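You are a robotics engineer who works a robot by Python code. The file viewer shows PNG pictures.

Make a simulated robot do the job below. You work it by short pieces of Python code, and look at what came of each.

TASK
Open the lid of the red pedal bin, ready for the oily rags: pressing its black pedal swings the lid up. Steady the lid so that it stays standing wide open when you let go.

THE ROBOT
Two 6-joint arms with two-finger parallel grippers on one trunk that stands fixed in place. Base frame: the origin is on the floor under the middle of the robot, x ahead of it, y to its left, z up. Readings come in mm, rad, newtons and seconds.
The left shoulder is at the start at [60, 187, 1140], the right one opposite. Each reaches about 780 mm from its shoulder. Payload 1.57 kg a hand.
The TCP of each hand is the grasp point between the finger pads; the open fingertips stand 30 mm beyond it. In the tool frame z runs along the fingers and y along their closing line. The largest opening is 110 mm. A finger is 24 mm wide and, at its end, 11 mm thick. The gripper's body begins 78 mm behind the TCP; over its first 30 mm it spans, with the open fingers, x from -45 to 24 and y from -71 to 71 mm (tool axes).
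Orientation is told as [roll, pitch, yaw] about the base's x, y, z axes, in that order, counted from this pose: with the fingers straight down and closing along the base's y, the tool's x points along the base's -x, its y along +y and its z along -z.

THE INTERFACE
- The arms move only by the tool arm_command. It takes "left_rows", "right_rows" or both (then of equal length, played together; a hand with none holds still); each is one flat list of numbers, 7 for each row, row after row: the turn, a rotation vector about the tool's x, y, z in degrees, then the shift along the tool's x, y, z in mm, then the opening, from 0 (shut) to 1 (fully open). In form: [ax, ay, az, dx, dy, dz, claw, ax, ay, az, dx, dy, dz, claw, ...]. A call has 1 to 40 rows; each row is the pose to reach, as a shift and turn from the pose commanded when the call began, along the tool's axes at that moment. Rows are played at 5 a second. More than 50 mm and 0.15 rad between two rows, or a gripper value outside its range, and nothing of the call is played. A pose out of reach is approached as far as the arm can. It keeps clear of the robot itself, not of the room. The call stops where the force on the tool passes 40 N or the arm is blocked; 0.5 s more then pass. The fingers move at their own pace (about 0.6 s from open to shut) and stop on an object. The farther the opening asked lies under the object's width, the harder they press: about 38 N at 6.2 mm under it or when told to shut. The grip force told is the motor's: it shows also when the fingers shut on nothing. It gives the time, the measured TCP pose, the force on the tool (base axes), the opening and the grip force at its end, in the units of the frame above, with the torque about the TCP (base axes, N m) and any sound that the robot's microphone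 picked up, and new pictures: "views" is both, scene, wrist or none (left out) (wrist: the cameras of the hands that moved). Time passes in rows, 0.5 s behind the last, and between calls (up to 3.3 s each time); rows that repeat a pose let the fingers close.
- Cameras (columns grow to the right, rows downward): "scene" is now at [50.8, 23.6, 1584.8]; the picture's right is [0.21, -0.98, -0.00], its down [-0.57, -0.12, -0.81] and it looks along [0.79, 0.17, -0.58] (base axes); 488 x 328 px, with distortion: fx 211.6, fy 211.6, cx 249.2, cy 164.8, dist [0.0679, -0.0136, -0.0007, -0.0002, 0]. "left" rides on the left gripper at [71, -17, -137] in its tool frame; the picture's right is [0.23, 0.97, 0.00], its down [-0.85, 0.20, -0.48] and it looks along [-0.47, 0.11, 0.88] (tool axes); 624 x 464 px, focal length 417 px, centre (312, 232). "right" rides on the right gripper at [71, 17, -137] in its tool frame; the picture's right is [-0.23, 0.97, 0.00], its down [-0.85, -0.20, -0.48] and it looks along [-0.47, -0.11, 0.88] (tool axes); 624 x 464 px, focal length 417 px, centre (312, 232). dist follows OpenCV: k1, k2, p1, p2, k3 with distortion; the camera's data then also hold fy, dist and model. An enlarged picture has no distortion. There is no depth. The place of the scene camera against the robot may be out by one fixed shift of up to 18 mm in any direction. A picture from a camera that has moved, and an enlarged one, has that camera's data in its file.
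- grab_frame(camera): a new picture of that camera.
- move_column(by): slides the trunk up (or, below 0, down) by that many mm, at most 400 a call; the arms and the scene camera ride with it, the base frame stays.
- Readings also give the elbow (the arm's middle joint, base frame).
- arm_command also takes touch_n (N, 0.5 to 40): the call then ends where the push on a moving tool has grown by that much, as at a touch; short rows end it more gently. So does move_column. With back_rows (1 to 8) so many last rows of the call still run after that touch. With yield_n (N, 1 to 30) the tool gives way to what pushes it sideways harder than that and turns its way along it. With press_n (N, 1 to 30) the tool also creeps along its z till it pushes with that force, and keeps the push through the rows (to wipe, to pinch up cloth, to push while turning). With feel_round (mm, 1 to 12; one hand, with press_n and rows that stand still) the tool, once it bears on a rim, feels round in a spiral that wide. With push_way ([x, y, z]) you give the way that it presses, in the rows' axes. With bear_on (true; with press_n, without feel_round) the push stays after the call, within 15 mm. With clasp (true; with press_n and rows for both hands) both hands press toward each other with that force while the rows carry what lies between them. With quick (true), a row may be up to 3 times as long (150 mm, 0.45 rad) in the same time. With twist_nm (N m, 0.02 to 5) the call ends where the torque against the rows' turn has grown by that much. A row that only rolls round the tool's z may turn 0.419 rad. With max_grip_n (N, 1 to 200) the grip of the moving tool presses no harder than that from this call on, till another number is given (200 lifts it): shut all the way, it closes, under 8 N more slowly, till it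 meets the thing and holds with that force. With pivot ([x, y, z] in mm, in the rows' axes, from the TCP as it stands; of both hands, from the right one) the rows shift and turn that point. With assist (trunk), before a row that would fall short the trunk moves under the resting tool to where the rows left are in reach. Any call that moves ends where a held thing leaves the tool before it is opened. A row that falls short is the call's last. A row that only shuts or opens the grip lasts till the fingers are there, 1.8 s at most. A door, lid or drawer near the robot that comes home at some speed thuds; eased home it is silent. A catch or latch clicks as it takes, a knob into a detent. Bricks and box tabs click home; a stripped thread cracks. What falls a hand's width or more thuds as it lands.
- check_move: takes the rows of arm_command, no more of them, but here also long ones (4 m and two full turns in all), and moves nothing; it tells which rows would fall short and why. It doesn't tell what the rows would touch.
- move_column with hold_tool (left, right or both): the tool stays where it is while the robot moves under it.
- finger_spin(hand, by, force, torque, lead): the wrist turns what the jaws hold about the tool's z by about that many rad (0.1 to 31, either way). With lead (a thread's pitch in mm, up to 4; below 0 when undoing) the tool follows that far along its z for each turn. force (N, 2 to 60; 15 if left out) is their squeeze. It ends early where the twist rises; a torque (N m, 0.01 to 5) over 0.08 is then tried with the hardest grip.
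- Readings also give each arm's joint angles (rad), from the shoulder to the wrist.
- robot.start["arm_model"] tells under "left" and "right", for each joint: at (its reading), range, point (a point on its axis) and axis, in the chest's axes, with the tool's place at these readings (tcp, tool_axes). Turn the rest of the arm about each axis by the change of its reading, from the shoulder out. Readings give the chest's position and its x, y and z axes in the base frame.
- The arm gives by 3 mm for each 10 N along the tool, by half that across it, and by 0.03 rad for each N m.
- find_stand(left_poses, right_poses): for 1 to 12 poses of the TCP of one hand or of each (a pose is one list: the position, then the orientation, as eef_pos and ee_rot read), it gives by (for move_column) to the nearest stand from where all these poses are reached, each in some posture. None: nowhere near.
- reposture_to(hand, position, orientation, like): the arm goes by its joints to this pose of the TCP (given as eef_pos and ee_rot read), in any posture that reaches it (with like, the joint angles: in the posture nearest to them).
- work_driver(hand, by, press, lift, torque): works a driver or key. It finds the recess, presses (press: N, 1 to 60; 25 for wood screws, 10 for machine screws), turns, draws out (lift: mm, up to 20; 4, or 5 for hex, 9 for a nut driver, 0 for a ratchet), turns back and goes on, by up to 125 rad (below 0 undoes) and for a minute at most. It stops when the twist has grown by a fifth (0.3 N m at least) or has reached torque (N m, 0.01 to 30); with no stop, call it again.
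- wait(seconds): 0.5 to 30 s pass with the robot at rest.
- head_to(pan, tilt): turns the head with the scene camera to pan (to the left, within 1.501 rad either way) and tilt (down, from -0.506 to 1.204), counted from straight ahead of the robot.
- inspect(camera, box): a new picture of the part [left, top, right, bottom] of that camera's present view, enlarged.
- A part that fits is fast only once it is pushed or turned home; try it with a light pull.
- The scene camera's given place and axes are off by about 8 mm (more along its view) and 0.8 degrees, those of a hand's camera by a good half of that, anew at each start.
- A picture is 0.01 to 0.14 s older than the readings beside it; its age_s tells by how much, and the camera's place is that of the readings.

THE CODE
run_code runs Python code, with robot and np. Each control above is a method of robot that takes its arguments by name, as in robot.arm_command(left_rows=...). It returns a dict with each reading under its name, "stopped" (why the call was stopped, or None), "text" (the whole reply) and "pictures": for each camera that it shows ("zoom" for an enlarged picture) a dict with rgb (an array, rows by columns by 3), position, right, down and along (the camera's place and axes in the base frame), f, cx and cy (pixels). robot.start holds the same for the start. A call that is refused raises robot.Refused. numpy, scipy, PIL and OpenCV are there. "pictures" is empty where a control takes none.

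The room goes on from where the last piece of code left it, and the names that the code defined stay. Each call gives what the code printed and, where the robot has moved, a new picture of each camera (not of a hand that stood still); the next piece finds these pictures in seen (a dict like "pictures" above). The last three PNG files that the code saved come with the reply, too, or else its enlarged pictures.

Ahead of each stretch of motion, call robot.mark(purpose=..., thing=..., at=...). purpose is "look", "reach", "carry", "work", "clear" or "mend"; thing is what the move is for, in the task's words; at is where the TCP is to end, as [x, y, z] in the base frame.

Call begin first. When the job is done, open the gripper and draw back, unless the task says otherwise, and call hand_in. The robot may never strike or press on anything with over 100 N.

Request:
begin()

```text
The code runs in /workdir/runs/start0.
clock: 0.0
left_eef_pos: [459.3, 178.9, 1173.0]
left_ee_rot: [0.001, 0.001, -0.001]
left_contact_force: [-0.7, 0.6, 0.3]
left_ft_torque: [-0.02, 0.05, -0.02]
left_grip_width: 110.1
left_grip_force: 0.1
left_joint angles: [-0.023, 0.421, 0.0, 1.164, 0.0, 1.555, 0.021]
left_elbow: [207.4, 187.0, 1387.5]
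right_eef_pos: [454.0, -138.7, 1257.6]
right_ee_rot: [-0.002, 0.001, -0.001]
right_contact_force: [-0.7, 0.4, -0.4]
right_ft_torque: [-0.01, -0.01, -0.04]
right_grip_width: 109.9
right_grip_force: 0.0
right_joint angles: [-0.126, 0.567, 0.0, 0.564, 0.0, 2.009, 0.126]
right_elbow: [240.7, -164.8, 1365.1]
trunk travel left (down, up): [-668.0, 322.0]
chest position: [1.6, -0.3, 1140.0]
chest axes: [[1.0, -0.0002, -0.0015], [0.0002, 1.0, -0.0001], [0.0015, 0.0001, 1.0]]
head pan, tilt: [0.213, 0.621]
at 0 s; pictures: scene, right, left
```

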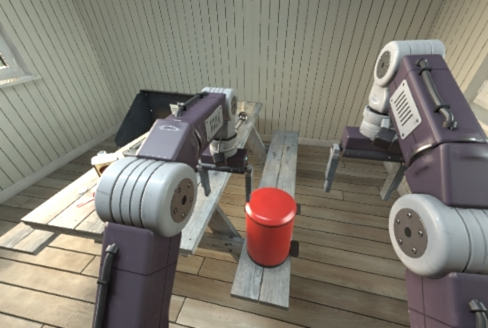

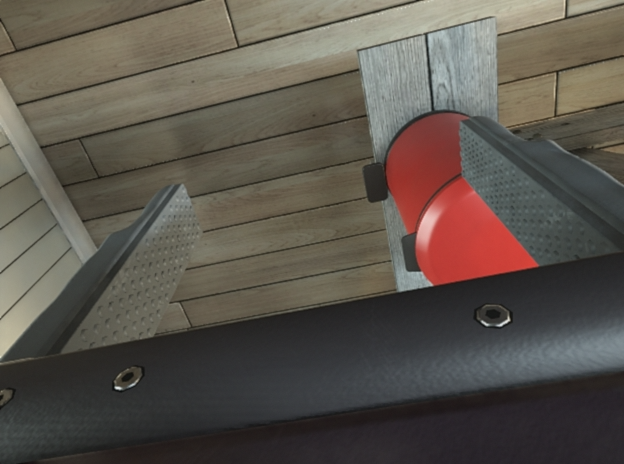

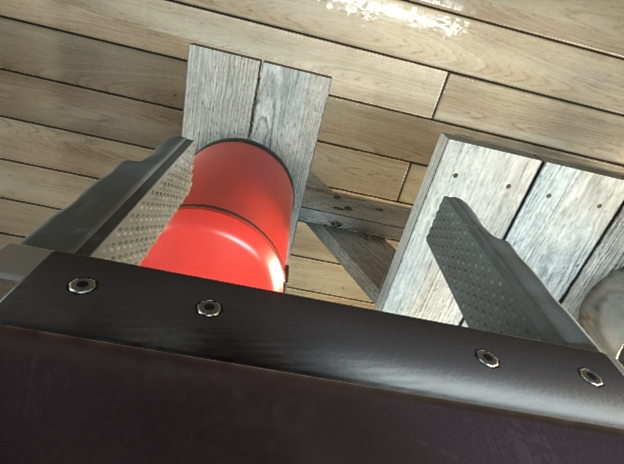

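```python
import numpy as np
from PIL import Image
S=robot.start
print(S.keys())
for k,p in S['pictures'].items():
    print(k,{a:b for a,b in p.items() if a!='rgb'})
print(S['arm_model'])
z1=robot.inspect(camera='scene',box=[220,170,330,280])
print(z1['text'])
p=z1['pictures']['zoom']; print({a:b for a,b in p.items() if a!='rgb'},p['rgb'].shape)
Image.fromarray(p['rgb']).save('z1.png')
z2=robot.inspect(camera='right',box=[340,90,560,310])
p=z2['pictures']['zoom']; print({a:b for a,b in p.items() if a!='rgb'},p['rgb'].shape)
Image.fromarray(p['rgb']).save('z2.png')
z3=robot.inspect(camera='left',box=[130,115,330,315])
p=z3['pictures']['zoom']; print({a:b for a,b in p.items() if a!='rgb'},p['rgb'].shape)
Image.fromarray(p['rgb']).save('z3.png')
```

```text
dict_keys(['stopped', 'text', 'clock', 'left_eef_pos', 'left_ee_rot', 'left_contact_force', 'left_ft_torque', 'left_grip_width', 'left_grip_force', 'left_joint angles', 'left_elbow', 'right_eef_pos', 'right_ee_rot', 'right_contact_force', 'right_ft_torque', 'right_grip_width', 'right_grip_force', 'right_joint angles', 'right_elbow', 'trunk travel left (down, up)', 'chest position', 'chest axes', 'head pan, tilt', 'pictures', 'arm_model'])
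scene {'position': array([  50.8,   23.6, 1584.8]), 'right': array([ 2.104e-01, -9.776e-01, -2.000e-04]), 'down': array([-0.5708, -0.1227, -0.8119]), 'along': array([ 0.7937,  0.1709, -0.5838]), 'f': 211.6, 'cx': 249.2, 'cy': 164.8, 'fy': 211.6, 'dist': array([ 0.0679, -0.0136, -0.0007, -0.0002,  0.    ]), 'model': 'radial', 'age_s': 0.053}
right {'position': array([ 382.8, -122.1, 1393.3]), 'right': array([0.229 , 0.9734, 0.0013]), 'down': array([ 0.8539, -0.2016,  0.4797]), 'along': array([ 0.4673, -0.1088, -0.8774]), 'f': 416.8, 'cx': 312.0, 'cy': 232.0, 'age_s': 0.047}
left {'position': array([ 390. ,  162.4, 1309. ]), 'right': array([-2.286e-01,  9.735e-01,  1.000e-04]), 'down': array([0.8548, 0.2006, 0.4786]), 'along': array([ 0.4659,  0.1095, -0.878 ]), 'f': 416.8, 'cx': 312.0, 'cy': 232.0, 'age_s': 0.025}
{'left': {'at': [-0.02199, 0.42132, 0.0, 1.16448, 0.0, 1.55544, 0.02182], 'range': [[-2.25147, 2.25147], [-0.31416, 2.70526], [0.0, 0.0], [0.03491, 2.56563], [-2.86234, 2.86234], [-0.95993, 2.00713], [-3.00197, 3.00197]], 'point': [[58.4, 187.2, -99.6], [58.3, 187.2, 0.4], [93.2, 186.4, 78.7], [205.1, 183.9, 247.7], [286.0, 182.2, 280.0], [456.8, 178.4, 277.8], [457.0, 178.4, 207.8]], 'axis': [[-0.0015, -0.0001, 1.0], [0.022, 0.9998, 0.0002], [0.0, 0.0, 0.0], [0.022, 0.9998, 0.0002], [-0.9997, 0.022, 0.0134], [0.022, 0.9998, 0.0002], [-0.002, -0.0002, 1.0]], 'slides': [False, False, False, False, False, False, False], 'tcp': [457.3, 178.4, 34.8], 'tool_axes': [[-1.0, 0.0003, -0.002], [0.0003, 1.0, 0.0002], [0.002, 0.0002, -1.0]]}, 'right': {'at': [-0.12619, 0.56688, 0.0, 0.56357, -0.00017, 2.00887, 0.12654], 'range': [[-2.25147, 2.25147], [-0.31416, 2.70526], [0.0, 0.0], [0.03491, 2.56563], [-2.86234, 2.86234], [-0.95993, 2.00713], [-3.00197, 3.00197]], 'point':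 [[58.4, -187.5, -99.6], [58.3, -187.5, 0.4], [103.8, -181.7, 72.8], [238.1, -164.7, 223.7], [296.0, -157.3, 288.3], [449.3, -137.9, 361.4], [449.5, -137.8, 291.4]], 'axis': [[0.0015, 0.0001, -1.0], [-0.1259, 0.992, -0.0001], [0.0, 0.0, 0.0], [-0.1259, 0.992, -0.0001], [0.8968, 0.1139, 0.4275], [-0.1259, 0.992, -0.0002], [0.0037, 0.0003, -1.0]], 'slides': [False, False, False, False, False, False, False], 'tcp': [450.2, -137.8, 118.4], 'tool_axes': [[-1.0, 0.0003, -0.0037], [0.0003, 1.0, 0.0003], [0.0037, 0.0003, -1.0]]}}
3.03 times; it has an f, cx and cy of its own
{'position': array([  50.8,   23.6, 1584.8]), 'right': array([ 2.104e-01, -9.776e-01, -2.000e-04]), 'down': array([-0.5708, -0.1227, -0.8119]), 'along': array([ 0.7937,  0.1709, -0.5838]), 'f': 641.8, 'cx': 166.8, 'cy': -15.8, 'age_s': 0.053} (327, 488, 3)
{'position': array([ 382.8, -122.1, 1393.3]), 'right': array([0.229 , 0.9734, 0.0013]), 'down': array([ 0.8539, -0.2016,  0.4797]), 'along': array([ 0.4673, -0.1088, -0.8774]), 'f': 879.0, 'cx': 20.9, 'cy': 299.5, 'age_s': 0.047} (464, 624, 3)
{'position': array([ 390. ,  162.4, 1309. ]), 'right': array([-2.286e-01,  9.735e-01,  1.000e-04]), 'down': array([0.8548, 0.2006, 0.4786]), 'along': array([ 0.4659,  0.1095, -0.878 ]), 'f': 966.9, 'cx': 502.2, 'cy': 271.4, 'age_s': 0.025} (464, 624, 3)
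at 0 s; pictures: z1.png, z2.png, z3.png
```

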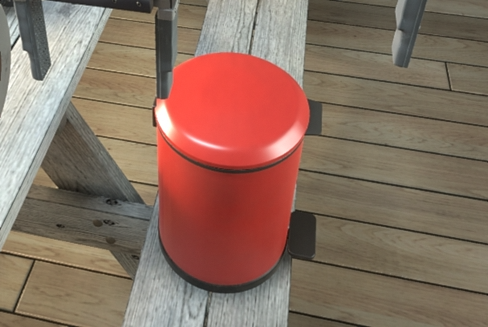

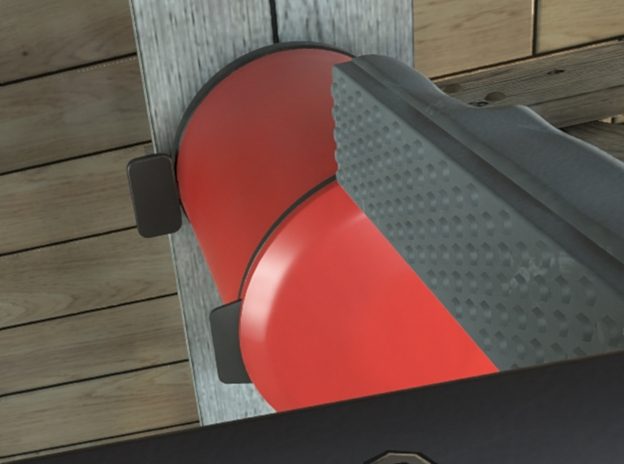

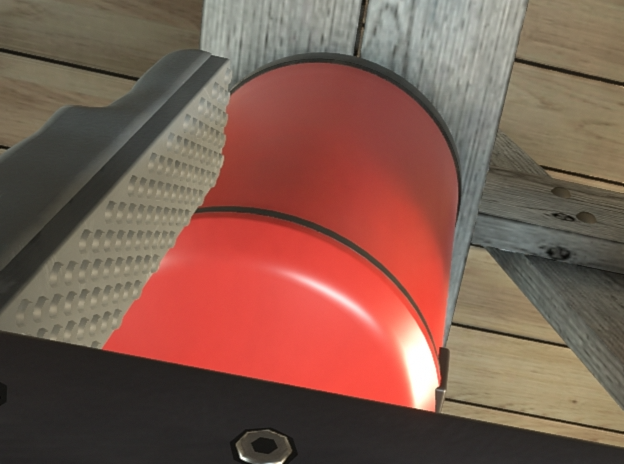

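```python
def zoom(cam,box,name,scale=2):
    z=robot.inspect(camera=cam,box=box); p=z['pictures']['zoom']
    im=Image.fromarray(p['rgb']); 
    if scale!=1: im=im.resize((im.width*scale,im.height*scale),Image.LANCZOS)
    im.save(name)
    q=dict(p); q['f']=p['f']*scale; q['cx']=(p['cx']+.5)*scale-.5; q['cy']=(p['cy']+.5)*scale-.5; q['rgb']=np.array(im)
    print(name,z['text'],q['f'],q['cx'],q['cy'],q['rgb'].shape)
    return q
A=zoom('scene',[232,180,314,235],'a.png')
B=zoom('scene',[232,220,314,275],'b.png')
C=zoom('right',[350,145,460,285],'c.png')
```

```text
a.png 5.99 times; it has an f, cx and cy of its own 2533.2 205.7 -180.3 (654, 976, 3)
b.png 6.01 times; it has an f, cx and cy of its own 2543.0 205.7 -652.3 (654, 976, 3)
c.png 3.31 times; it has an f, cx and cy of its own 2762.6 8.1 577.1 (928, 1248, 3)
at 0 s; pictures: a.png, b.png, c.png
```

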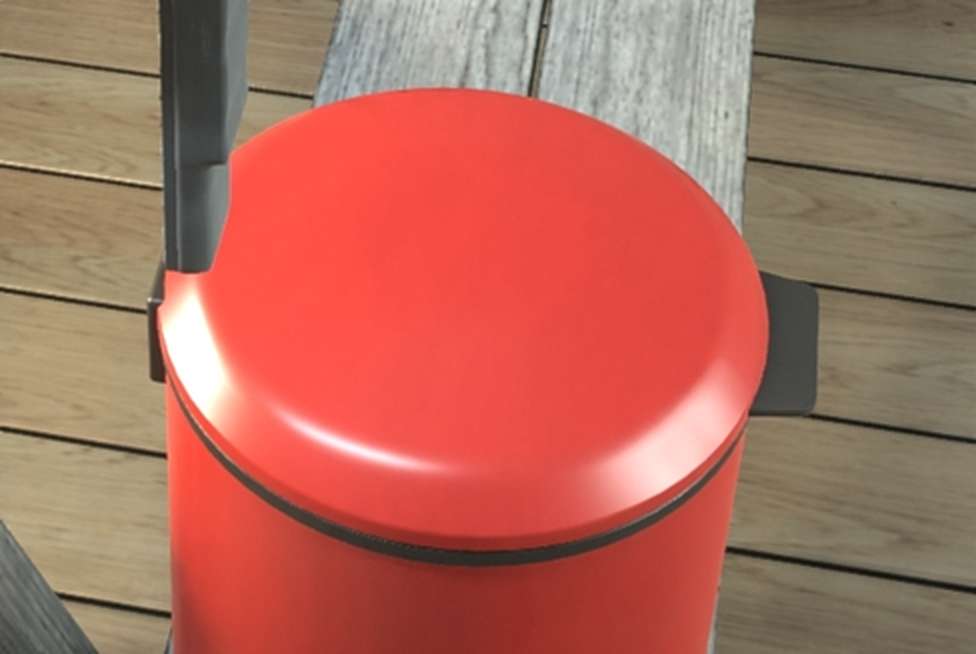

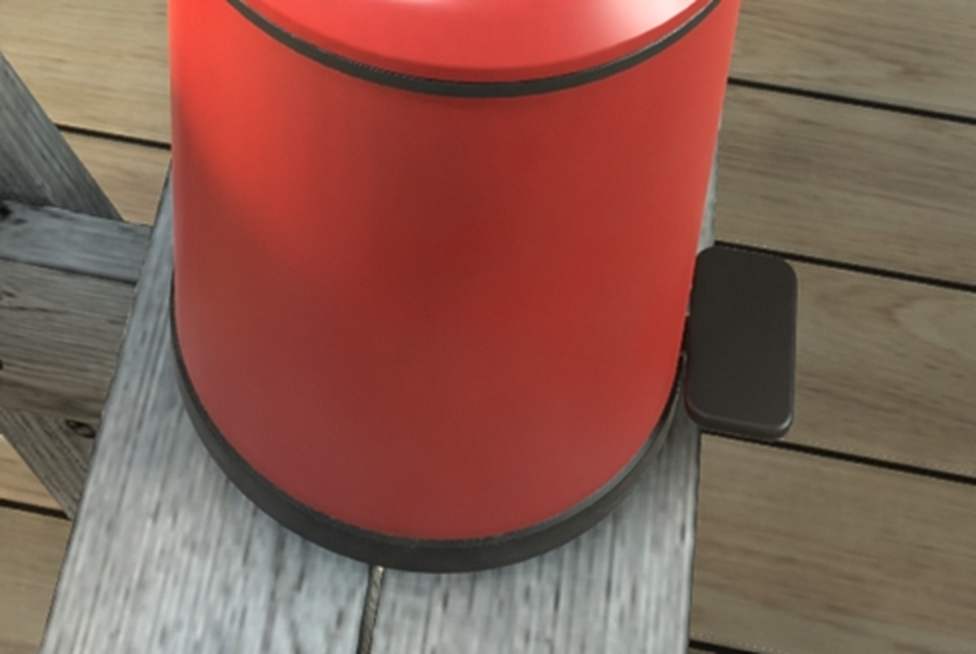

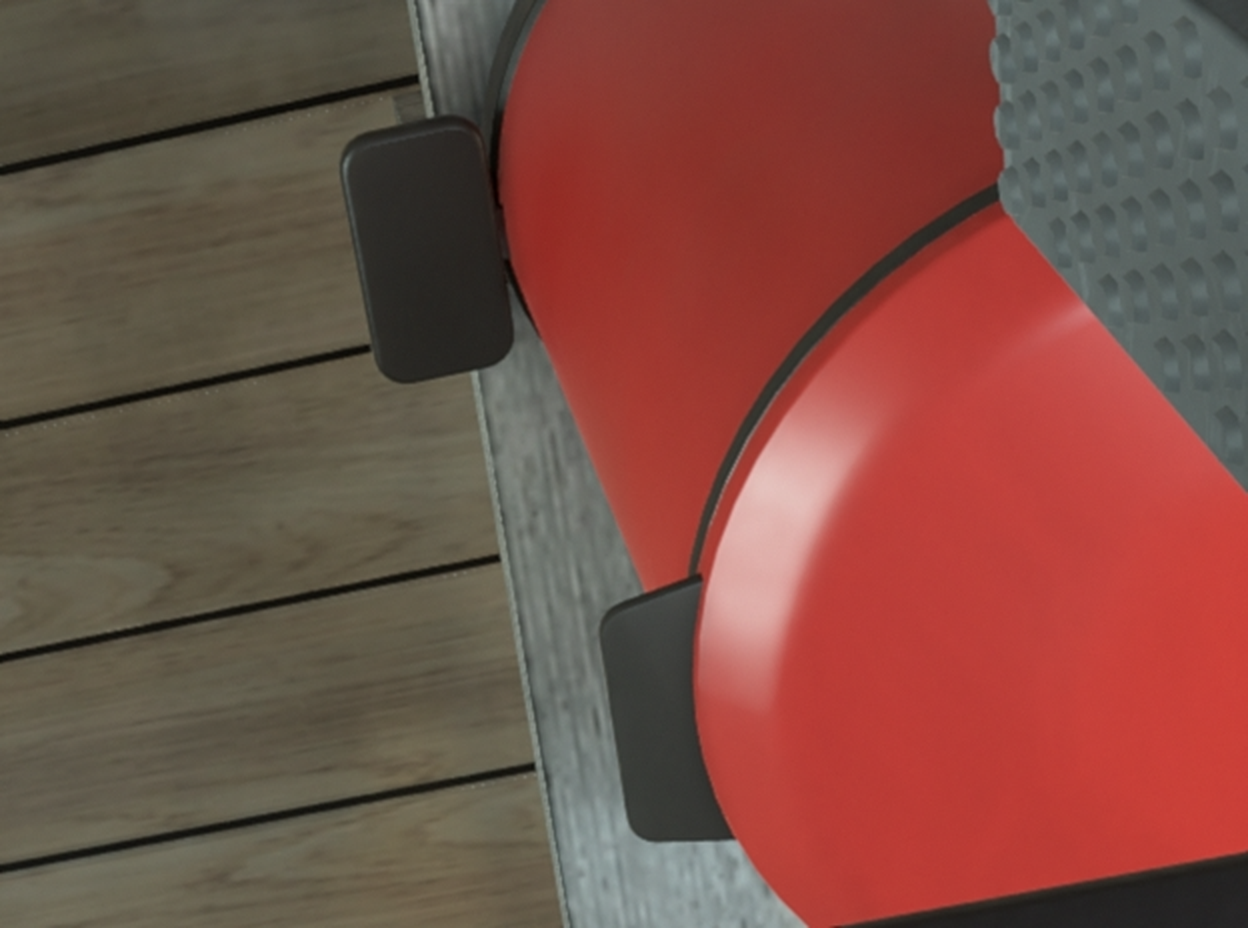

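```python
def ray(p,u,v):
    d=p['along']+p['right']*(u-p['cx'])/p['f']+p['down']*(v-p['cy'])/p['f']
    return np.array(p['position'],float),d/np.linalg.norm(d)
def tri(*rs):
    M=np.zeros((3,3));b=np.zeros(3)
    for o,d in rs:
        P=np.eye(3)-np.outer(d,d);M+=P;b+=P@o
    x=np.linalg.solve(M,b)
    return x,[float(np.linalg.norm(np.cross(x-o,d))) for o,d in rs]
def onz(p,u,v,z):
    o,d=ray(p,u,v);return o+d*(z-o[2])/d[2]
def proj(p,X):
    X=np.atleast_2d(X)-p['position']
    z=X@p['along'];x=X@p['right']/z;y=X@p['down']/z
    if p.get('dist') is not None:
        k1,k2,p1,p2,k3=p['dist'];r2=x*x+y*y;s=1+k1*r2+k2*r2**2+k3*r2**3
        x,y=x*s+2*p1*x*y+p2*(r2+2*x*x),y*s+p1*(r2+2*y*y)+2*p2*x*y
    return np.c_[x*p['f']+p['cx'],y*p['f']+p['cy']]
np.set_printoptions(precision=1,suppress=True)
for n,b,c in [('nr',(795,430),(340,143)),('fr',(797,258),(378,388)),('nl',(686,413),(478,117)),('fl',(698,243),(517,362))]:
    print('pedal',n,*tri(ray(B,*b),ray(C,*c)))
for n,b,c in [('nr',(816,415),(598,615)),('fr',(820,286),(634,842)),('nl',(750,414),(702,578)),('fl',(762,271),(733,839))]:
    print('tab',n,*tri(ray(A,*b),ray(C,*c)))
D=zoom('left',[250,240,330,300],'d.png')
E=zoom('scene',[190,110,330,320],'e.png')
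F=zoom('scene',[0,60,280,260],'f.png')
```

```text
pedal nr [678.9 -89.4 611.1] [0.005155076539168436, 0.0051550765391284925]
pedal fr [764.3 -90.1 605.6] [1.7173160753855288, 1.7173160753855317]
pedal nl [686.2 -46.5 596.5] [0.4912313725180341, 0.4912313725181232]
pedal fl [767.7 -46.7 599.8] [0.7524982908968625, 0.7524982908969536]
tab nr [697.6 -63.3 877.2] [2.224021375306917, 2.224021375306865]
tab fr [753.5 -63.2 884.8] [3.264917949221152, 3.264917949221101]
tab nl [695.1 -40.2 874.9] [2.228781052667553, 2.2287810526675544]
tab fl [759.5 -41.5 882.2] [3.0190177509573735, 3.01901775095728]
d.png 7.73 times; it has an f, cx and cy of its own 6446.2 964.7 -123.3 (928, 1248, 3)
e.png 1.60 times; it has an f, cx and cy of its own 675.2 454.5 174.3 (654, 976, 3)
f.png 1.66 times; it has an f, cx and cy of its own 703.8 789.1 342.9 (654, 976, 3)
at 0 s; pictures: d.png, e.png, f.png
```

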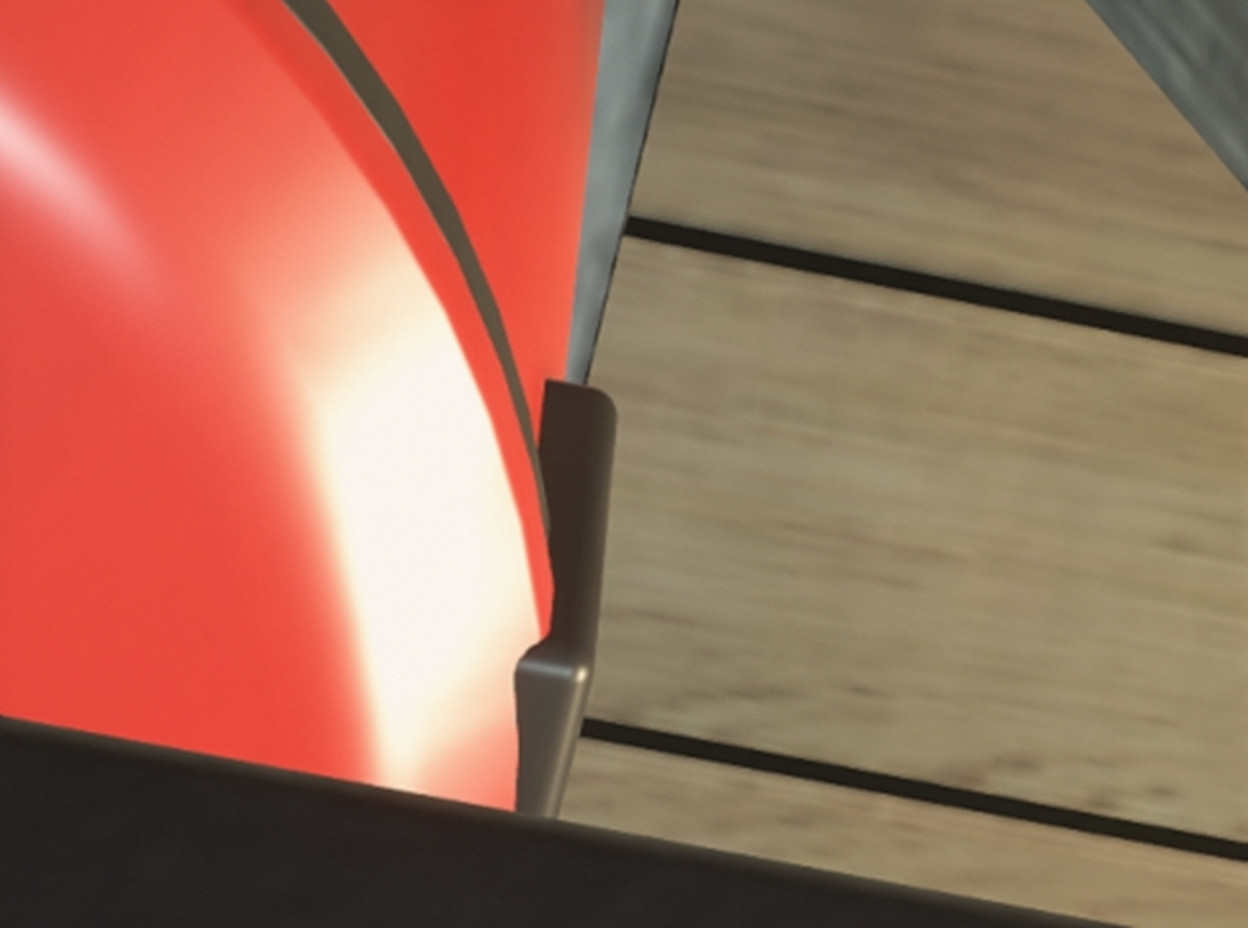

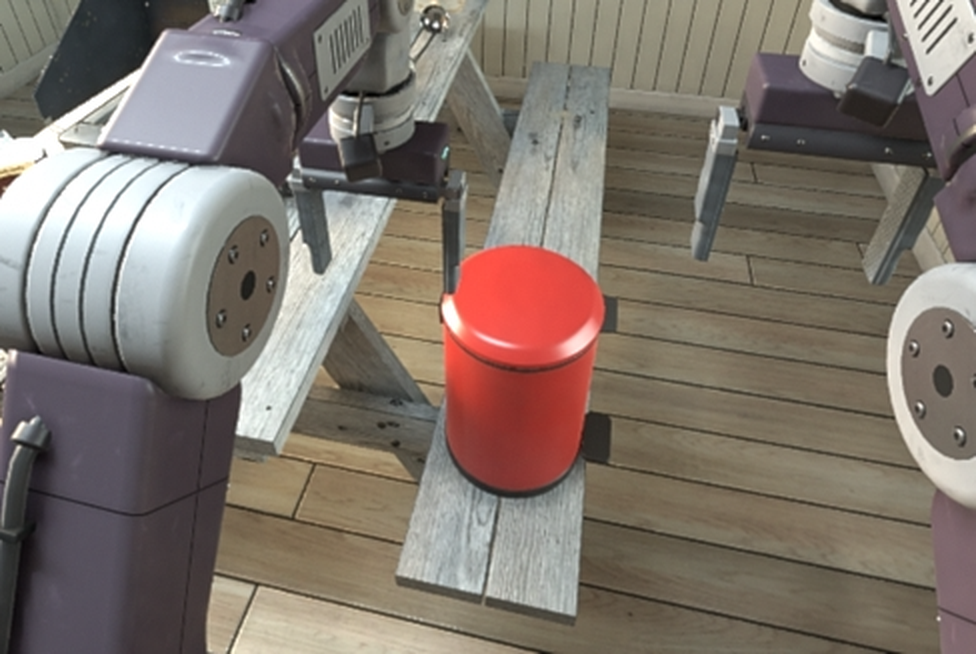

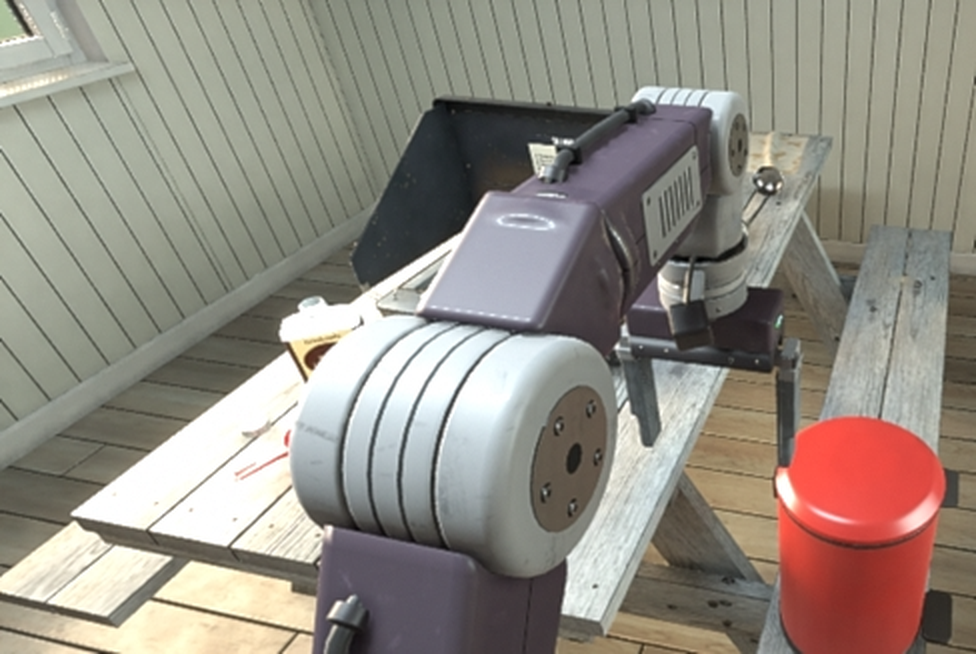

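```python
G=zoom('left',[170,20,470,245],'g.png')
H=zoom('right',[340,0,540,150],'h.png')
I=zoom('scene',[180,235,300,315],'i.png')
```

```text
g.png 2.06 times; it has an f, cx and cy of its own 1719.0 591.5 874.9 (928, 1248, 3)
h.png 3.09 times; it has an f, cx and cy of its own 2578.4 -167.3 1435.9 (928, 1248, 3)
i.png 4.12 times; it has an f, cx and cy of its own 1741.6 562.1 -558.7 (654, 976, 3)
at 0 s; pictures: g.png, h.png, i.png
```

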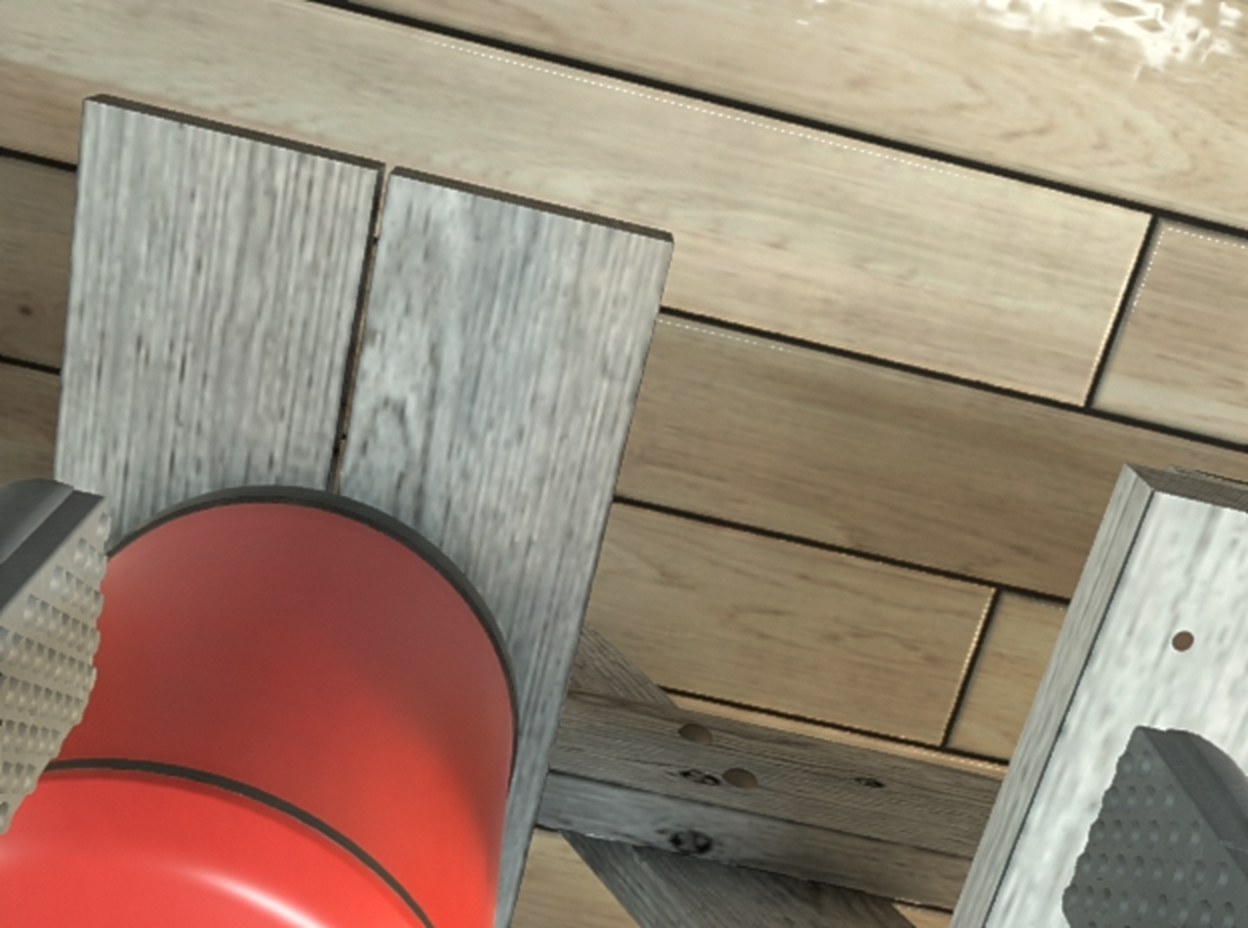

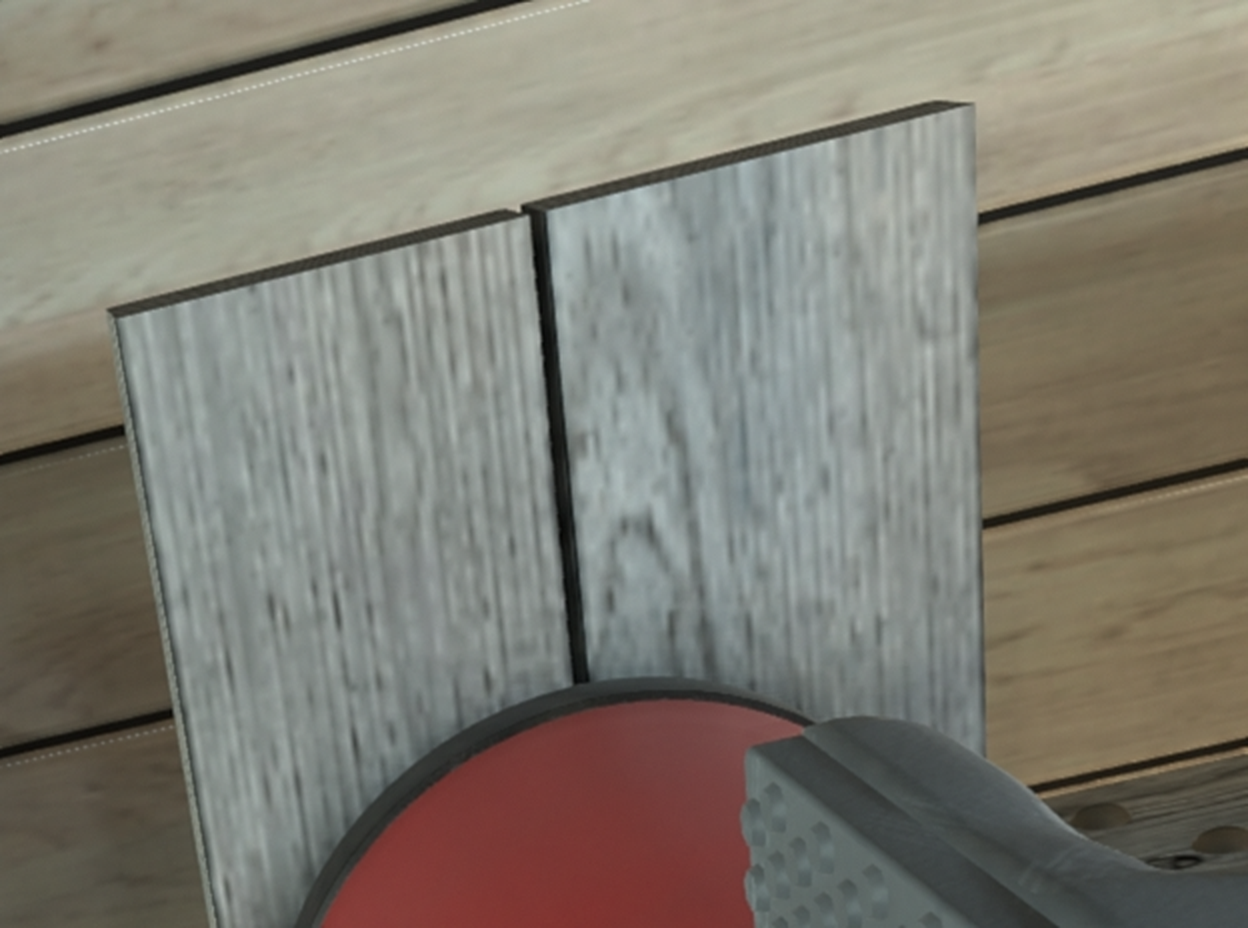

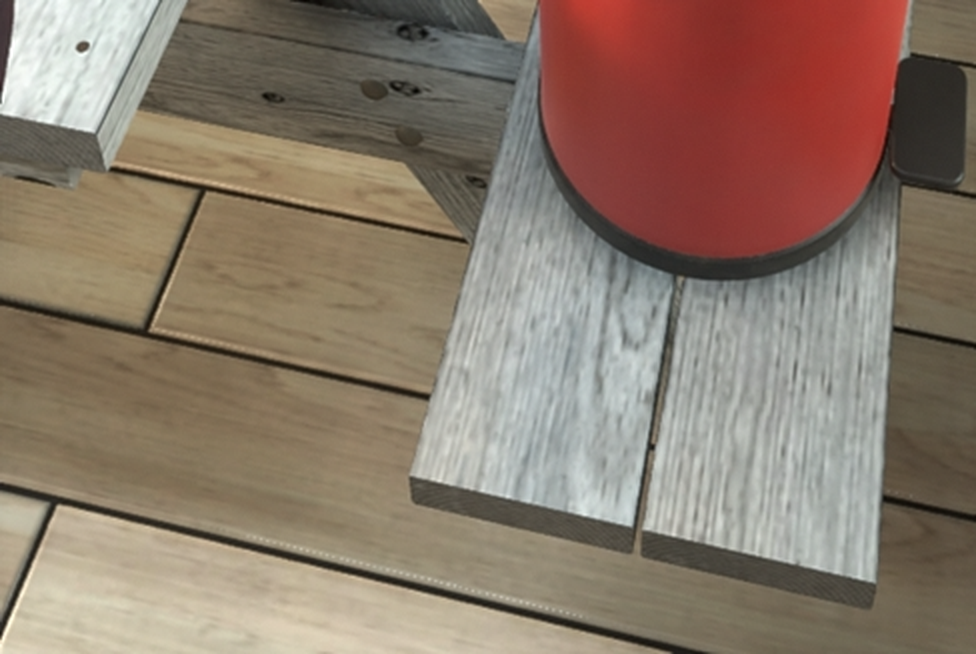

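```python
from scipy.optimize import least_squares
from scipy.spatial.transform import Rotation as Rot
Z3=z3['pictures']['zoom'];Z2=z2['pictures']['zoom']
def adj(p,c):
    # c: 3 shift (cam axes mm), 3 rot (cam axes, deg)
    Rm=np.c_[p['right'],p['down'],p['along']]
    R2=Rm@Rot.from_rotvec(np.radians(c[3:6])).as_matrix()
    q=dict(p);q['position']=p['position']+Rm@c[:3];q['right'],q['down'],q['along']=R2.T
    return q
pts={
'benchR':[('l',G,84,100),('r',H,119,318),('s',I,876,584)],
'benchL':[('l',G,673,243),('r',H,974,104),('s',I,411,477)],
'benchM1':[('l',G,378,170),('r',H,529,215),('s',I,643,529)],
'benchM2':[('l',G,392,174),('r',H,547,210),('s',I,634,527)],
'bolt1':[('l',G,695,733),('r',H,1101,817),('s',I,408,136)],
'bolt2':[('l',G,740,778),('r',H,1226,840),('s',I,374,90)],
'tabC':[('l',G,1154,490),('s',I,96,134)],
'tabN':[('l',G,1183,641),('s',I,83,47)],
'floor1':[('l',G,997,590),('s',I,149,331)],
'floor2':[('l',G,945,747),('s',I,205,189)],
'floor3':[('l',G,1088,407),('s',I,54,501)],
'p_nr':[('s',B,795,430),('r',C,340,143)],'p_fr':[('s',B,797,258),('r',C,378,388)],
'p_nl':[('s',B,686,413),('r',C,478,117)],'p_fl':[('s',B,698,243),('r',C,517,362)],
't_nr':[('s',A,816,415),('r',C,598,615)],'t_fr':[('s',A,820,286),('r',C,634,842)],
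'hinge_top':[('s',A,149,300),('l',D,582,673)],'hinge_bot':[('s',A,152,380),('l',D,612,392)],
}
names=list(pts)
# circles: top edge of base ring; lower edge of dark band; upper edge of dark band (lid's lower edge)
circ={
'base_top':[('s',B,[(190,372),(240,466),(300,511),(380,536),(450,540),(540,522),(620,468),(665,395)]),
 ('l',G,[(130,545),(200,511),(270,502),(350,517),(430,565),(490,640)]),
 ('r',H,[(340,890),(420,795),(520,730),(660,699),(760,712)]),('r',C,[(543,5),(505,100)])],
'base_bot':[('s',B,[(240,495),(320,550),(430,573),(540,553),(620,500)]),('l',G,[(200,494),(280,485),(370,505),(450,563)]),('r',H,[(400,778),(500,711),(650,677),(750,691)])],
'band_low':[('s',A,[(200,443),(260,501),(350,547),(470,567),(580,555),(680,505),(730,451)]),
 ('l',G,[(60,761),(120,758),(200,769),(300,808),(400,888)]),('l',D,[(325,0),(400,107),(460,212),(502,325)]),
 ('r',C,[(997,185),(900,243),(800,337),(730,450),(693,550)])],
}
cn=list(circ)
ci={'s':0,'l':1,'r':2}
X0=[tri(*[ray(p,u,v) for _,p,u,v in pts[n]])[0] for n in names]
def unpack(x):
    return x[:18].reshape(3,6),x[18:18+3*len(names)].reshape(-1,3),x[18+3*len(names):]
def res(x):
    cs,X,m=unpack(x);r=[]
    r+=list(cs[0]/[9,9,12,.6,.6,.6])+list(cs[1]/[3,3,4,.35,.35,.35])+list(cs[2]/[3,3,4,.35,.35,.35])
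    for n,P in zip(names,X):
        for c,p,u,v in pts[n]:
            s=0.0012 if not n[:2] in('p_','t_','hi') else 0.002
            r+=list((proj(adj(p,cs[ci[c]]),P)[0]-[u,v])/p['f']/s)
        if n.startswith('floor'): r.append(P[2]/2)
        if n.startswith('bench'): r.append((P[2]-m[5])/1)
    for k,n in enumerate(cn):
        R,z=m[2+2*k],m[3+2*k]
        for c,p,l in circ[n]:
            q=adj(p,cs[ci[c]])
            for u,v in l:
                P=onz(q,u,v,z);r.append((np.hypot(P[0]-m[0],P[1]-m[1])-R)/1.2)
    return np.array(r)
x0=np.r_[np.zeros(18),np.ravel(X0),[725,65,105,590,108,570,108,870]]
sol=least_squares(res,x0,loss='soft_l1')
cs,X,m=unpack(sol.x)
print(sol.cost,len(sol.fun));print(np.round(cs,2).tolist())
sd=np.sqrt(np.diag(np.linalg.inv(sol.jac.T@sol.jac)));_,sX,sm=unpack(sd)
for n,P,P0,s in zip(names,X,X0,sX):print(n,P,P0,s)
print(m,sm)
```

```text
15.556433882415838 168
[[-1.81, 11.57, -2.31, -0.17, -0.29, 0.37], [0.69, 0.46, -7.54, 0.42, -0.24, 0.07], [-0.3, 0.48, 8.97, -0.32, -0.17, -0.2]]
benchR [496.9 -54.  451.6] [496.1 -50.2 483.3] [6.1 3.  9.9]
benchL [496.6 225.  451.7] [492.3 217.3 499.5] [6.2 3.5 9.8]
benchM1 [496.6  82.5 451.8] [493.9  81.8 492.6] [6.1 3.  9.9]
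benchM2 [496.7  88.6 451.6] [494.1  87.6 492. ] [6.1 3.  9.9]
bolt1 [794. 321. 319.] [771.  306.1 384.6] [ 8.3  4.8 11.8]
bolt2 [793.2 345.6 375.2] [769.4 328.7 439.2] [ 8.1  4.9 11.4]
tabC [495.  373.  765.4] [493.5 358.6 798.8] [ 5.6  4.7 10.3]
tabN [541.2 401.5 766.2] [534.4 382.9 805.9] [ 6.   5.1 10.6]
floor1 [749.4 573.6  -0.1] [745.8 555.4  50.3] [8.2 5.  2. ]
floor2 [889.3 576.4   0. ] [871.2 551.1  72.2] [8.6 5.5 2. ]
floor3 [597.6 593.4   0.2] [599.2 574.6  49.7] [8.  4.8 2. ]
p_nr [723.  -91.3 509.8] [678.9 -89.4 611.1] [ 8.8  3.6 14.8]
p_fr [822.2 -92.4 495.7] [764.3 -90.1 605.6] [11.1  3.9 17. ]
p_nl [729.5 -43.9 496.7] [686.2 -46.5 596.5] [ 8.8  3.6 14.7]
p_fl [823.5 -43.8 493.6] [767.7 -46.7 599.8] [10.8  3.8 16.4]
t_nr [740.6 -62.3 807.8] [697.6 -63.3 877.2] [ 8.9  3.2 12.2]
t_fr [804.5 -62.2 813.4] [753.5 -63.2 884.8] [10.2  3.4 12.5]
hinge_top [743.  205.7 810.5] [728.3 199.7 843.7] [11.6  3.9 15.1]
hinge_bot [741.  205.6 764.4] [728.2 199.6 798. ] [11.2  3.9 15.4]
[775.5  82.6 120.3 474.2 122.7 451.7 123.3 790.4] [ 7.1  3.2  1.6 10.2  2.   9.8  1.5  9.2]
at 0 s; pictures: none, as the robot has not moved
```

```python
R0=np.diag([-1.,1,-1])
def Rof(rpy): return Rot.from_euler('xyz',rpy).as_matrix()@R0
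def rpyof(R): return Rot.from_matrix(R@R0.T).as_euler('xyz')
def Rdir(yaw,tilt,roll=0):
    # fingers point at yaw (deg, left of +x), tilt deg below level; camera underneath at roll 0
    return Rof([0,-np.radians(90-tilt),np.radians(yaw)])@Rot.from_euler('z',roll,degrees=True).as_matrix()
AM=S['arm_model']
def fk(side,q,chest):
    a=AM[side];R=np.eye(3);t=np.zeros(3);P=[]
    for i in range(7):
        ax=np.array(a['axis'][i]);p=np.array(a['point'][i]);P.append(R@p+t+chest)
        if np.linalg.norm(ax)<.5: continue
        Ri=Rot.from_rotvec(ax/np.linalg.norm(ax)*(q[i]-a['at'][i])).as_matrix()
        t=t+R@(p-Ri@p);R=R@Ri
    return R@np.array(a['tcp'])+t+chest,R@np.array(a['tool_axes']).T,P
def ik(side,p,R,chest,q0=None):
    a=AM[side];idx=[0,1,3,4,5,6];q0=np.array(a['at'] if q0 is None else q0,float)
    lo,hi=np.array(a['range'])[idx].T
    def f(x):
        q=q0.copy();q[idx]=x;pp,RR,_=fk(side,q,chest)
        return np.r_[pp-p,300*Rot.from_matrix(RR@R.T).as_rotvec()]
    s=least_squares(f,np.clip(q0[idx],lo+1e-3,hi-1e-3),bounds=(lo,hi));q=q0.copy();q[idx]=s.x
    return q,np.linalg.norm(s.fun)
np.set_printoptions(precision=2,suppress=True)
ch=np.array([1.6,-.3,740])
for yaw,tilt in[(30,40),(25,40),(25,35),(30,35),(20,40),(25,30)]:
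    R=Rdir(yaw,tilt)
    for z in(540,465):
        tip=np.array([768,-72,z]);print(yaw,tilt,z,*ik('right',tip-30*R[:,2],R,ch))
for tilt in(0,10,20):
  for p in([560,170,960],[690,150,950],[690,260,950],[740,230,1010]):
    print(tilt,p,*ik('left',np.array(p),Rdir(0,tilt),ch))
R=Rdir(25,35)
print(robot.find_stand(right_poses=[list(np.array([768,-72,z])-30*R[:,2])+list(rpyof(R)) for z in(540,465)],left_poses=[list(p)+list(rpyof(Rdir(0,10))) for p in([560,170,960],[690,150,950],[690,260,950])])['text'])
```

```text
30 40 540 [-0.02  1.29  0.    0.7   0.86  0.51 -1.14] 2.4164106569795818e-12
30 40 465 [-0.02  1.52  0.    0.51  0.92  0.48 -1.21] 1.8912979620123162e-11
25 40 540 [-0.05  1.24  0.    0.81  0.87  0.38 -1.09] 2.3703575583342298e-12
25 40 465 [-0.05  1.45  0.    0.68  1.02  0.34 -1.25] 1.996686620140688e-13
25 35 540 [-0.04  1.21  0.    0.96  1.41  0.32 -1.64] 2.9995196059431534e-13
25 35 465 [-0.04  1.42  0.    0.82  1.62  0.32 -1.86] 2.7522831656329965e-13
30 35 540 [-0.01  1.26  0.    0.86  1.27  0.44 -1.56] 3.4477638050326977e-13
30 35 465 [-0.01  1.48  0.    0.69  1.39  0.42 -1.68] 4.604796212977951e-13
20 40 540 [-0.09  1.21  0.    0.89  0.81  0.28 -0.96] 2.3260114822455288e-12
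20 40 465 [-0.09  1.41  0.    0.77  1.06  0.23 -1.22] 9.271501291300985e-13
25 30 540 [-0.03  1.21  0.    1.05  1.91  0.37 -2.15] 3.307957496461092e-12
25 30 465 [-0.03  1.43  0.    0.9   2.05  0.39 -2.3 ] 3.9826566664600856e-13
0 [560, 170, 960] [-0.07 -0.07  0.    2.04  0.17 -0.41 -0.15] 2.107158400542116e-13
0 [690, 150, 950] [-0.09  0.39  0.    1.48  0.31 -0.31 -0.3 ] 1.831888705668688e-13
0 [690, 260, 950] [ 0.19  0.41  0.    1.45 -0.59 -0.34  0.56] 9.471372609165749e-12
0 [740, 230, 1010] [ 0.1   0.62  0.    0.87  0.85  0.13 -0.84] 1.4564419667923158e-13
10 [560, 170, 960] [-0.06 -0.08  0.    1.89  0.83 -0.09 -0.81] 3.548311165818837e-13
10 [690, 150, 950] [-0.09  0.39  0.    1.31 -1.13  0.1   1.15] 2.279306523430185e-13
10 [690, 260, 950] [ 0.18  0.41  0.    1.28  1.27  0.19 -1.3 ] 2.617676556393433e-13
10 [740, 230, 1010] [ 0.1   0.84  0.    0.25  0.16  0.66 -0.14] 0.4061922628679583
20 [560, 170, 960] [-0.06 -0.05  0.    1.69 -0.21  0.29  0.22] 1.9365588961225805e-13
20 [690, 150, 950] [-0.09  0.45  0.    1.05 -0.21  0.43  0.22] 4.766476991749543e-13
20 [690, 260, 950] [ 0.18  0.48  0.    1.01  0.38  0.47 -0.41] 2.2489820881875245e-13
20 [740, 230, 1010] [ 0.09  0.81  0.    0.25  0.12  0.82 -0.11] 27.856932838811254
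by: None
at 0 s; pictures: scene
```

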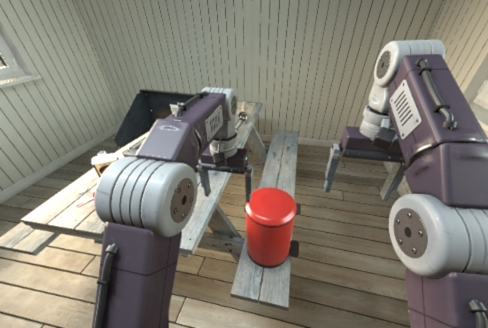

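```python
def pose(p,R): return [float(v) for v in list(p)+list(rpyof(R))]
for yaw,tilt in[(30,40),(25,40),(20,40),(25,35),(15,35),(10,30),(15,45),(20,25)]:
    R=Rdir(yaw,tilt)
    print(yaw,tilt,[robot.find_stand(right_poses=[pose(np.array([x,-72,z])-30*R[:,2],R)])['by'] for x in(768,745) for z in(540,465)])
for tilt in(-10,0,10,20):
    print(tilt,[robot.find_stand(left_poses=[pose(p,Rdir(0,tilt))])['by'] for p in([560,170,960],[690,150,950],[690,260,950])])
```

```text
30 40 [None, None, -400.0, -500.0]
25 40 [None, None, -400.0, -500.0]
20 40 [-400.0, -500.0, -400.0, -500.0]
25 35 [-400.0, -500.0, -400.0, -500.0]
15 35 [-400.0, -500.0, -400.0, -500.0]
10 30 [-400.0, -500.0, -400.0, -500.0]
15 45 [None, None, -400.0, -500.0]
20 25 [-500.0, -500.0, -500.0, -500.0]
-10 [-400.0, -300.0, -300.0]
code7:7: UserWarning: Gimbal lock detected. Setting third angle to zero since it is not possible to uniquely determine all angles.
  print(tilt,[robot.find_stand(left_poses=[pose(p,Rdir(0,tilt))])['by'] for p in([560,170,960],[690,150,950],[690,260,950])])
0 [-300.0, -200.0, -200.0]
10 [-200.0, -100.0, -100.0]
20 [-100.0, 0.0, 0.0]
at 0 s; pictures: scene
```

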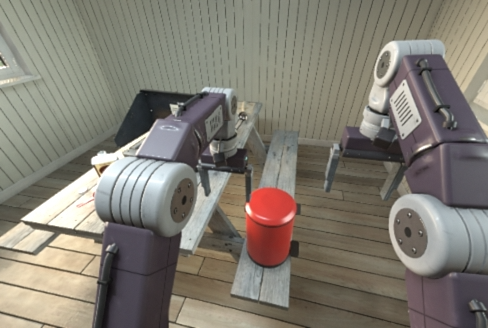

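```python
import warnings; warnings.filterwarnings('ignore')
last=S
def cur(side,r=None):
    r=r or last
    return np.array(r[side+'_eef_pos'],float),Rof(r[side+'_ee_rot'])
def row(p0,Ra,p,R,claw):
    return [float(v) for v in list(np.degrees(Rot.from_matrix(Ra.T@R).as_rotvec()))+list(Ra.T@(np.array(p)-p0))+[claw]]
p0,Ra=cur('right')
for dz in(400,450):
  for yaw,tilt in[(25,40),(25,35),(20,35),(15,35)]:
    R=Rdir(yaw,tilt);rows=[]
    for z in(540,465): rows+=row(p0,Ra,np.array([768,-72,z+dz])-30*R[:,2],R,0)
    print(dz,yaw,tilt,robot.check_move(right_rows=rows)['text'])
p0,Ra=cur('left')
for dz in(400,450):
  for tilt in(-10,5,20):
    rows=[]
    for p in([600,170,950],[690,150,940],[690,260,940]): rows+=row(p0,Ra,np.array(p)+[0,0,dz],Rdir(0,tilt),1)
    print(dz,tilt,robot.check_move(left_rows=rows)['text'])
```

```text
400 25 40 every row is in reach
400 25 35 every row is in reach
400 20 35 every row is in reach
400 15 35 every row is in reach
450 25 40 every row is in reach
450 25 35 every row is in reach
450 20 35 every row is in reach
450 15 35 every row is in reach
400 -10 left hand would fall short: row 1, 2, 3 (row 1: the arm can't take that pose from this posture; short by 67.0 mm and 0.524 rad; another posture of the arm reaches the last pose; with assist the robot looks for a place from which the rows are in reach)
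400 5 left hand would fall short: row 1, 2, 3 (row 1: the arm can't take that pose from this posture; short by 28.0 mm and 0.192 rad; another posture of the arm reaches the last pose; with assist the robot looks for a place from which the rows are in reach)
400 20 every row is in reach
450 -10 left hand would fall short: row 1, 2, 3 (row 1: the arm can't take that pose from this posture; short by 65.0 mm and 0.436 rad; another posture of the arm reaches the last pose; with assist the robot looks for a place from which the rows are in reach)
450 5 left hand would fall short: row 1, 3 (row 1: the arm can't take that pose from this posture; short by 13.0 mm and 0.07 rad; another posture of the arm reaches the last pose; with assist the robot looks for a place from which the rows are in reach)
450 20 every row is in reach
at 0 s; pictures: scene
```

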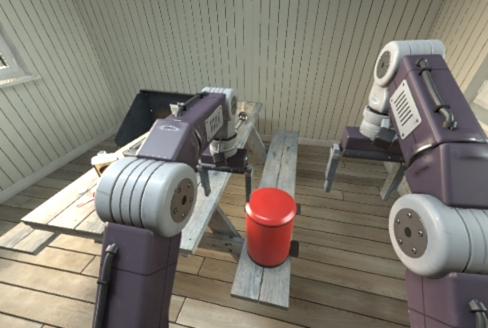

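```python
robot.mark(purpose='reach',thing='black pedal',at=[454,-139,858])
last=robot.move_column(by=-400)
print(last['text'])
```

```text
clock: 5.4
left_eef_pos: [459.2, 178.0, 773.7]
left_ee_rot: [0.001, 0.001, -0.001]
left_contact_force: [-1.0, -1.0, -0.2]
left_ft_torque: [-0.01, 0.01, -0.01]
left_grip_width: 110.1
left_grip_force: 0.1
left_joint angles: [-0.023, 0.422, 0.0, 1.157, 0.0, 1.562, 0.021]
left_elbow: [209.2, 185.9, 989.8]
right_eef_pos: [453.9, -138.5, 857.2]
right_ee_rot: [-0.002, 0.001, -0.001]
right_contact_force: [0.9, -0.3, 0.1]
right_ft_torque: [-0.01, -0.01, 0.02]
right_grip_width: 109.9
right_grip_force: 0.0
right_joint angles: [-0.126, 0.569, 0.0, 0.559, 0.0, 2.012, 0.126]
right_elbow: [238.2, -167.8, 963.8]
trunk travel left (down, up): [-268.0, 722.0]
chest position: [0.4, 0.4, 740.3]
chest axes: [[1.0, 0.0, -0.0015], [0.0, 1.0, -0.0001], [0.0015, 0.0001, 1.0]]
head pan, tilt: [0.213, 0.621]
at 5 s; pictures: scene, right, left
```

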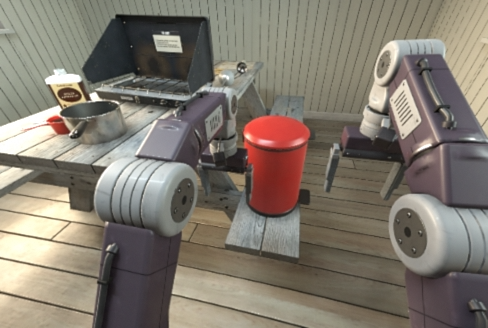

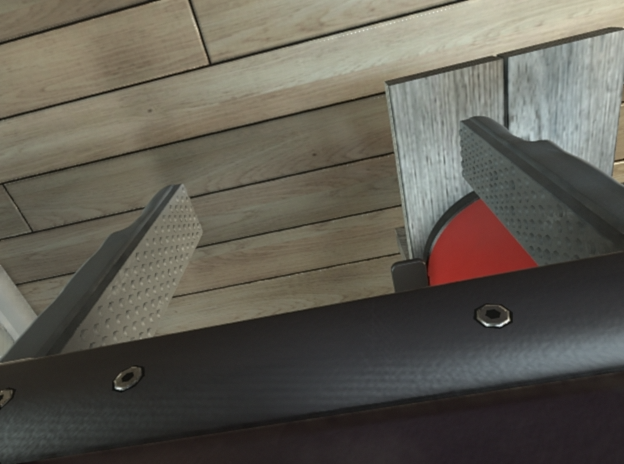

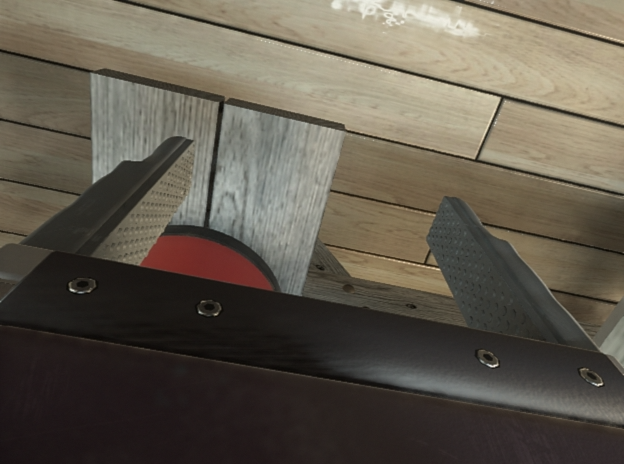

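```python
J=zoom('scene',[230,105,326,169],'j.png')
K=zoom('scene',[210,180,334,266],'k.png')
L=zoom('right',[370,20,624,300],'l.png')
M=dict(seen['left'])
for p,c in((J,0),(K,0),(L,2),(M,1)):
    print(p['position'])
    for n,P in zip(names,X):
        uv=proj(adj(p,cs[c]),P)[0]
        if 0<uv[0]<p['rgb'].shape[1] and 0<uv[1]<p['rgb'].shape[0]: print('  ',n,uv.round())
```

```text
j.png 5.12 times; it has an f, cx and cy of its own 2166.4 196.7 610.5 (654, 976, 3)
k.png 3.87 times; it has an f, cx and cy of its own 1635.8 314.9 -116.1 (654, 976, 3)
l.png 1.66 times; it has an f, cx and cy of its own 1381.4 214.5 703.1 (928, 1248, 3)
[  50.1   23.5 1184.5]
   t_nr [870. 343.]
   t_fr [866. 247.]
   hinge_top [124. 265.]
   hinge_bot [126. 376.]
[  50.1   23.5 1184.5]
   benchR [692. 593.]
   benchL [126. 486.]
   benchM1 [406. 539.]
   benchM2 [394. 537.]
   bolt1 [137. 207.]
   bolt2 [ 97. 146.]
   p_nr [785. 175.]
   p_fr [781.  75.]
   p_nl [696. 171.]
   p_fl [699.  65.]
[ 381.8 -120.9  992. ]
   benchR [468. 224.]
   benchM1 [847. 133.]
   benchM2 [865. 129.]
   bolt1 [1219.  586.]
   p_nr [477. 827.]
   p_nl [586. 801.]
[388.2 162.9 909.9]
   benchR [88. 74.]
   benchL [344. 133.]
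   benchM1 [218. 104.]
   benchM2 [223. 105.]
   bolt1 [348. 290.]
   bolt2 [365. 312.]
   floor1 [443. 217.]
   floor2 [424. 264.]
   floor3 [476. 160.]
   p_nr [ 36. 273.]
   p_fr [ 48. 329.]
   p_nl [ 84. 279.]
   p_fl [ 87. 335.]
at 5 s; pictures: j.png, k.png, l.png
```

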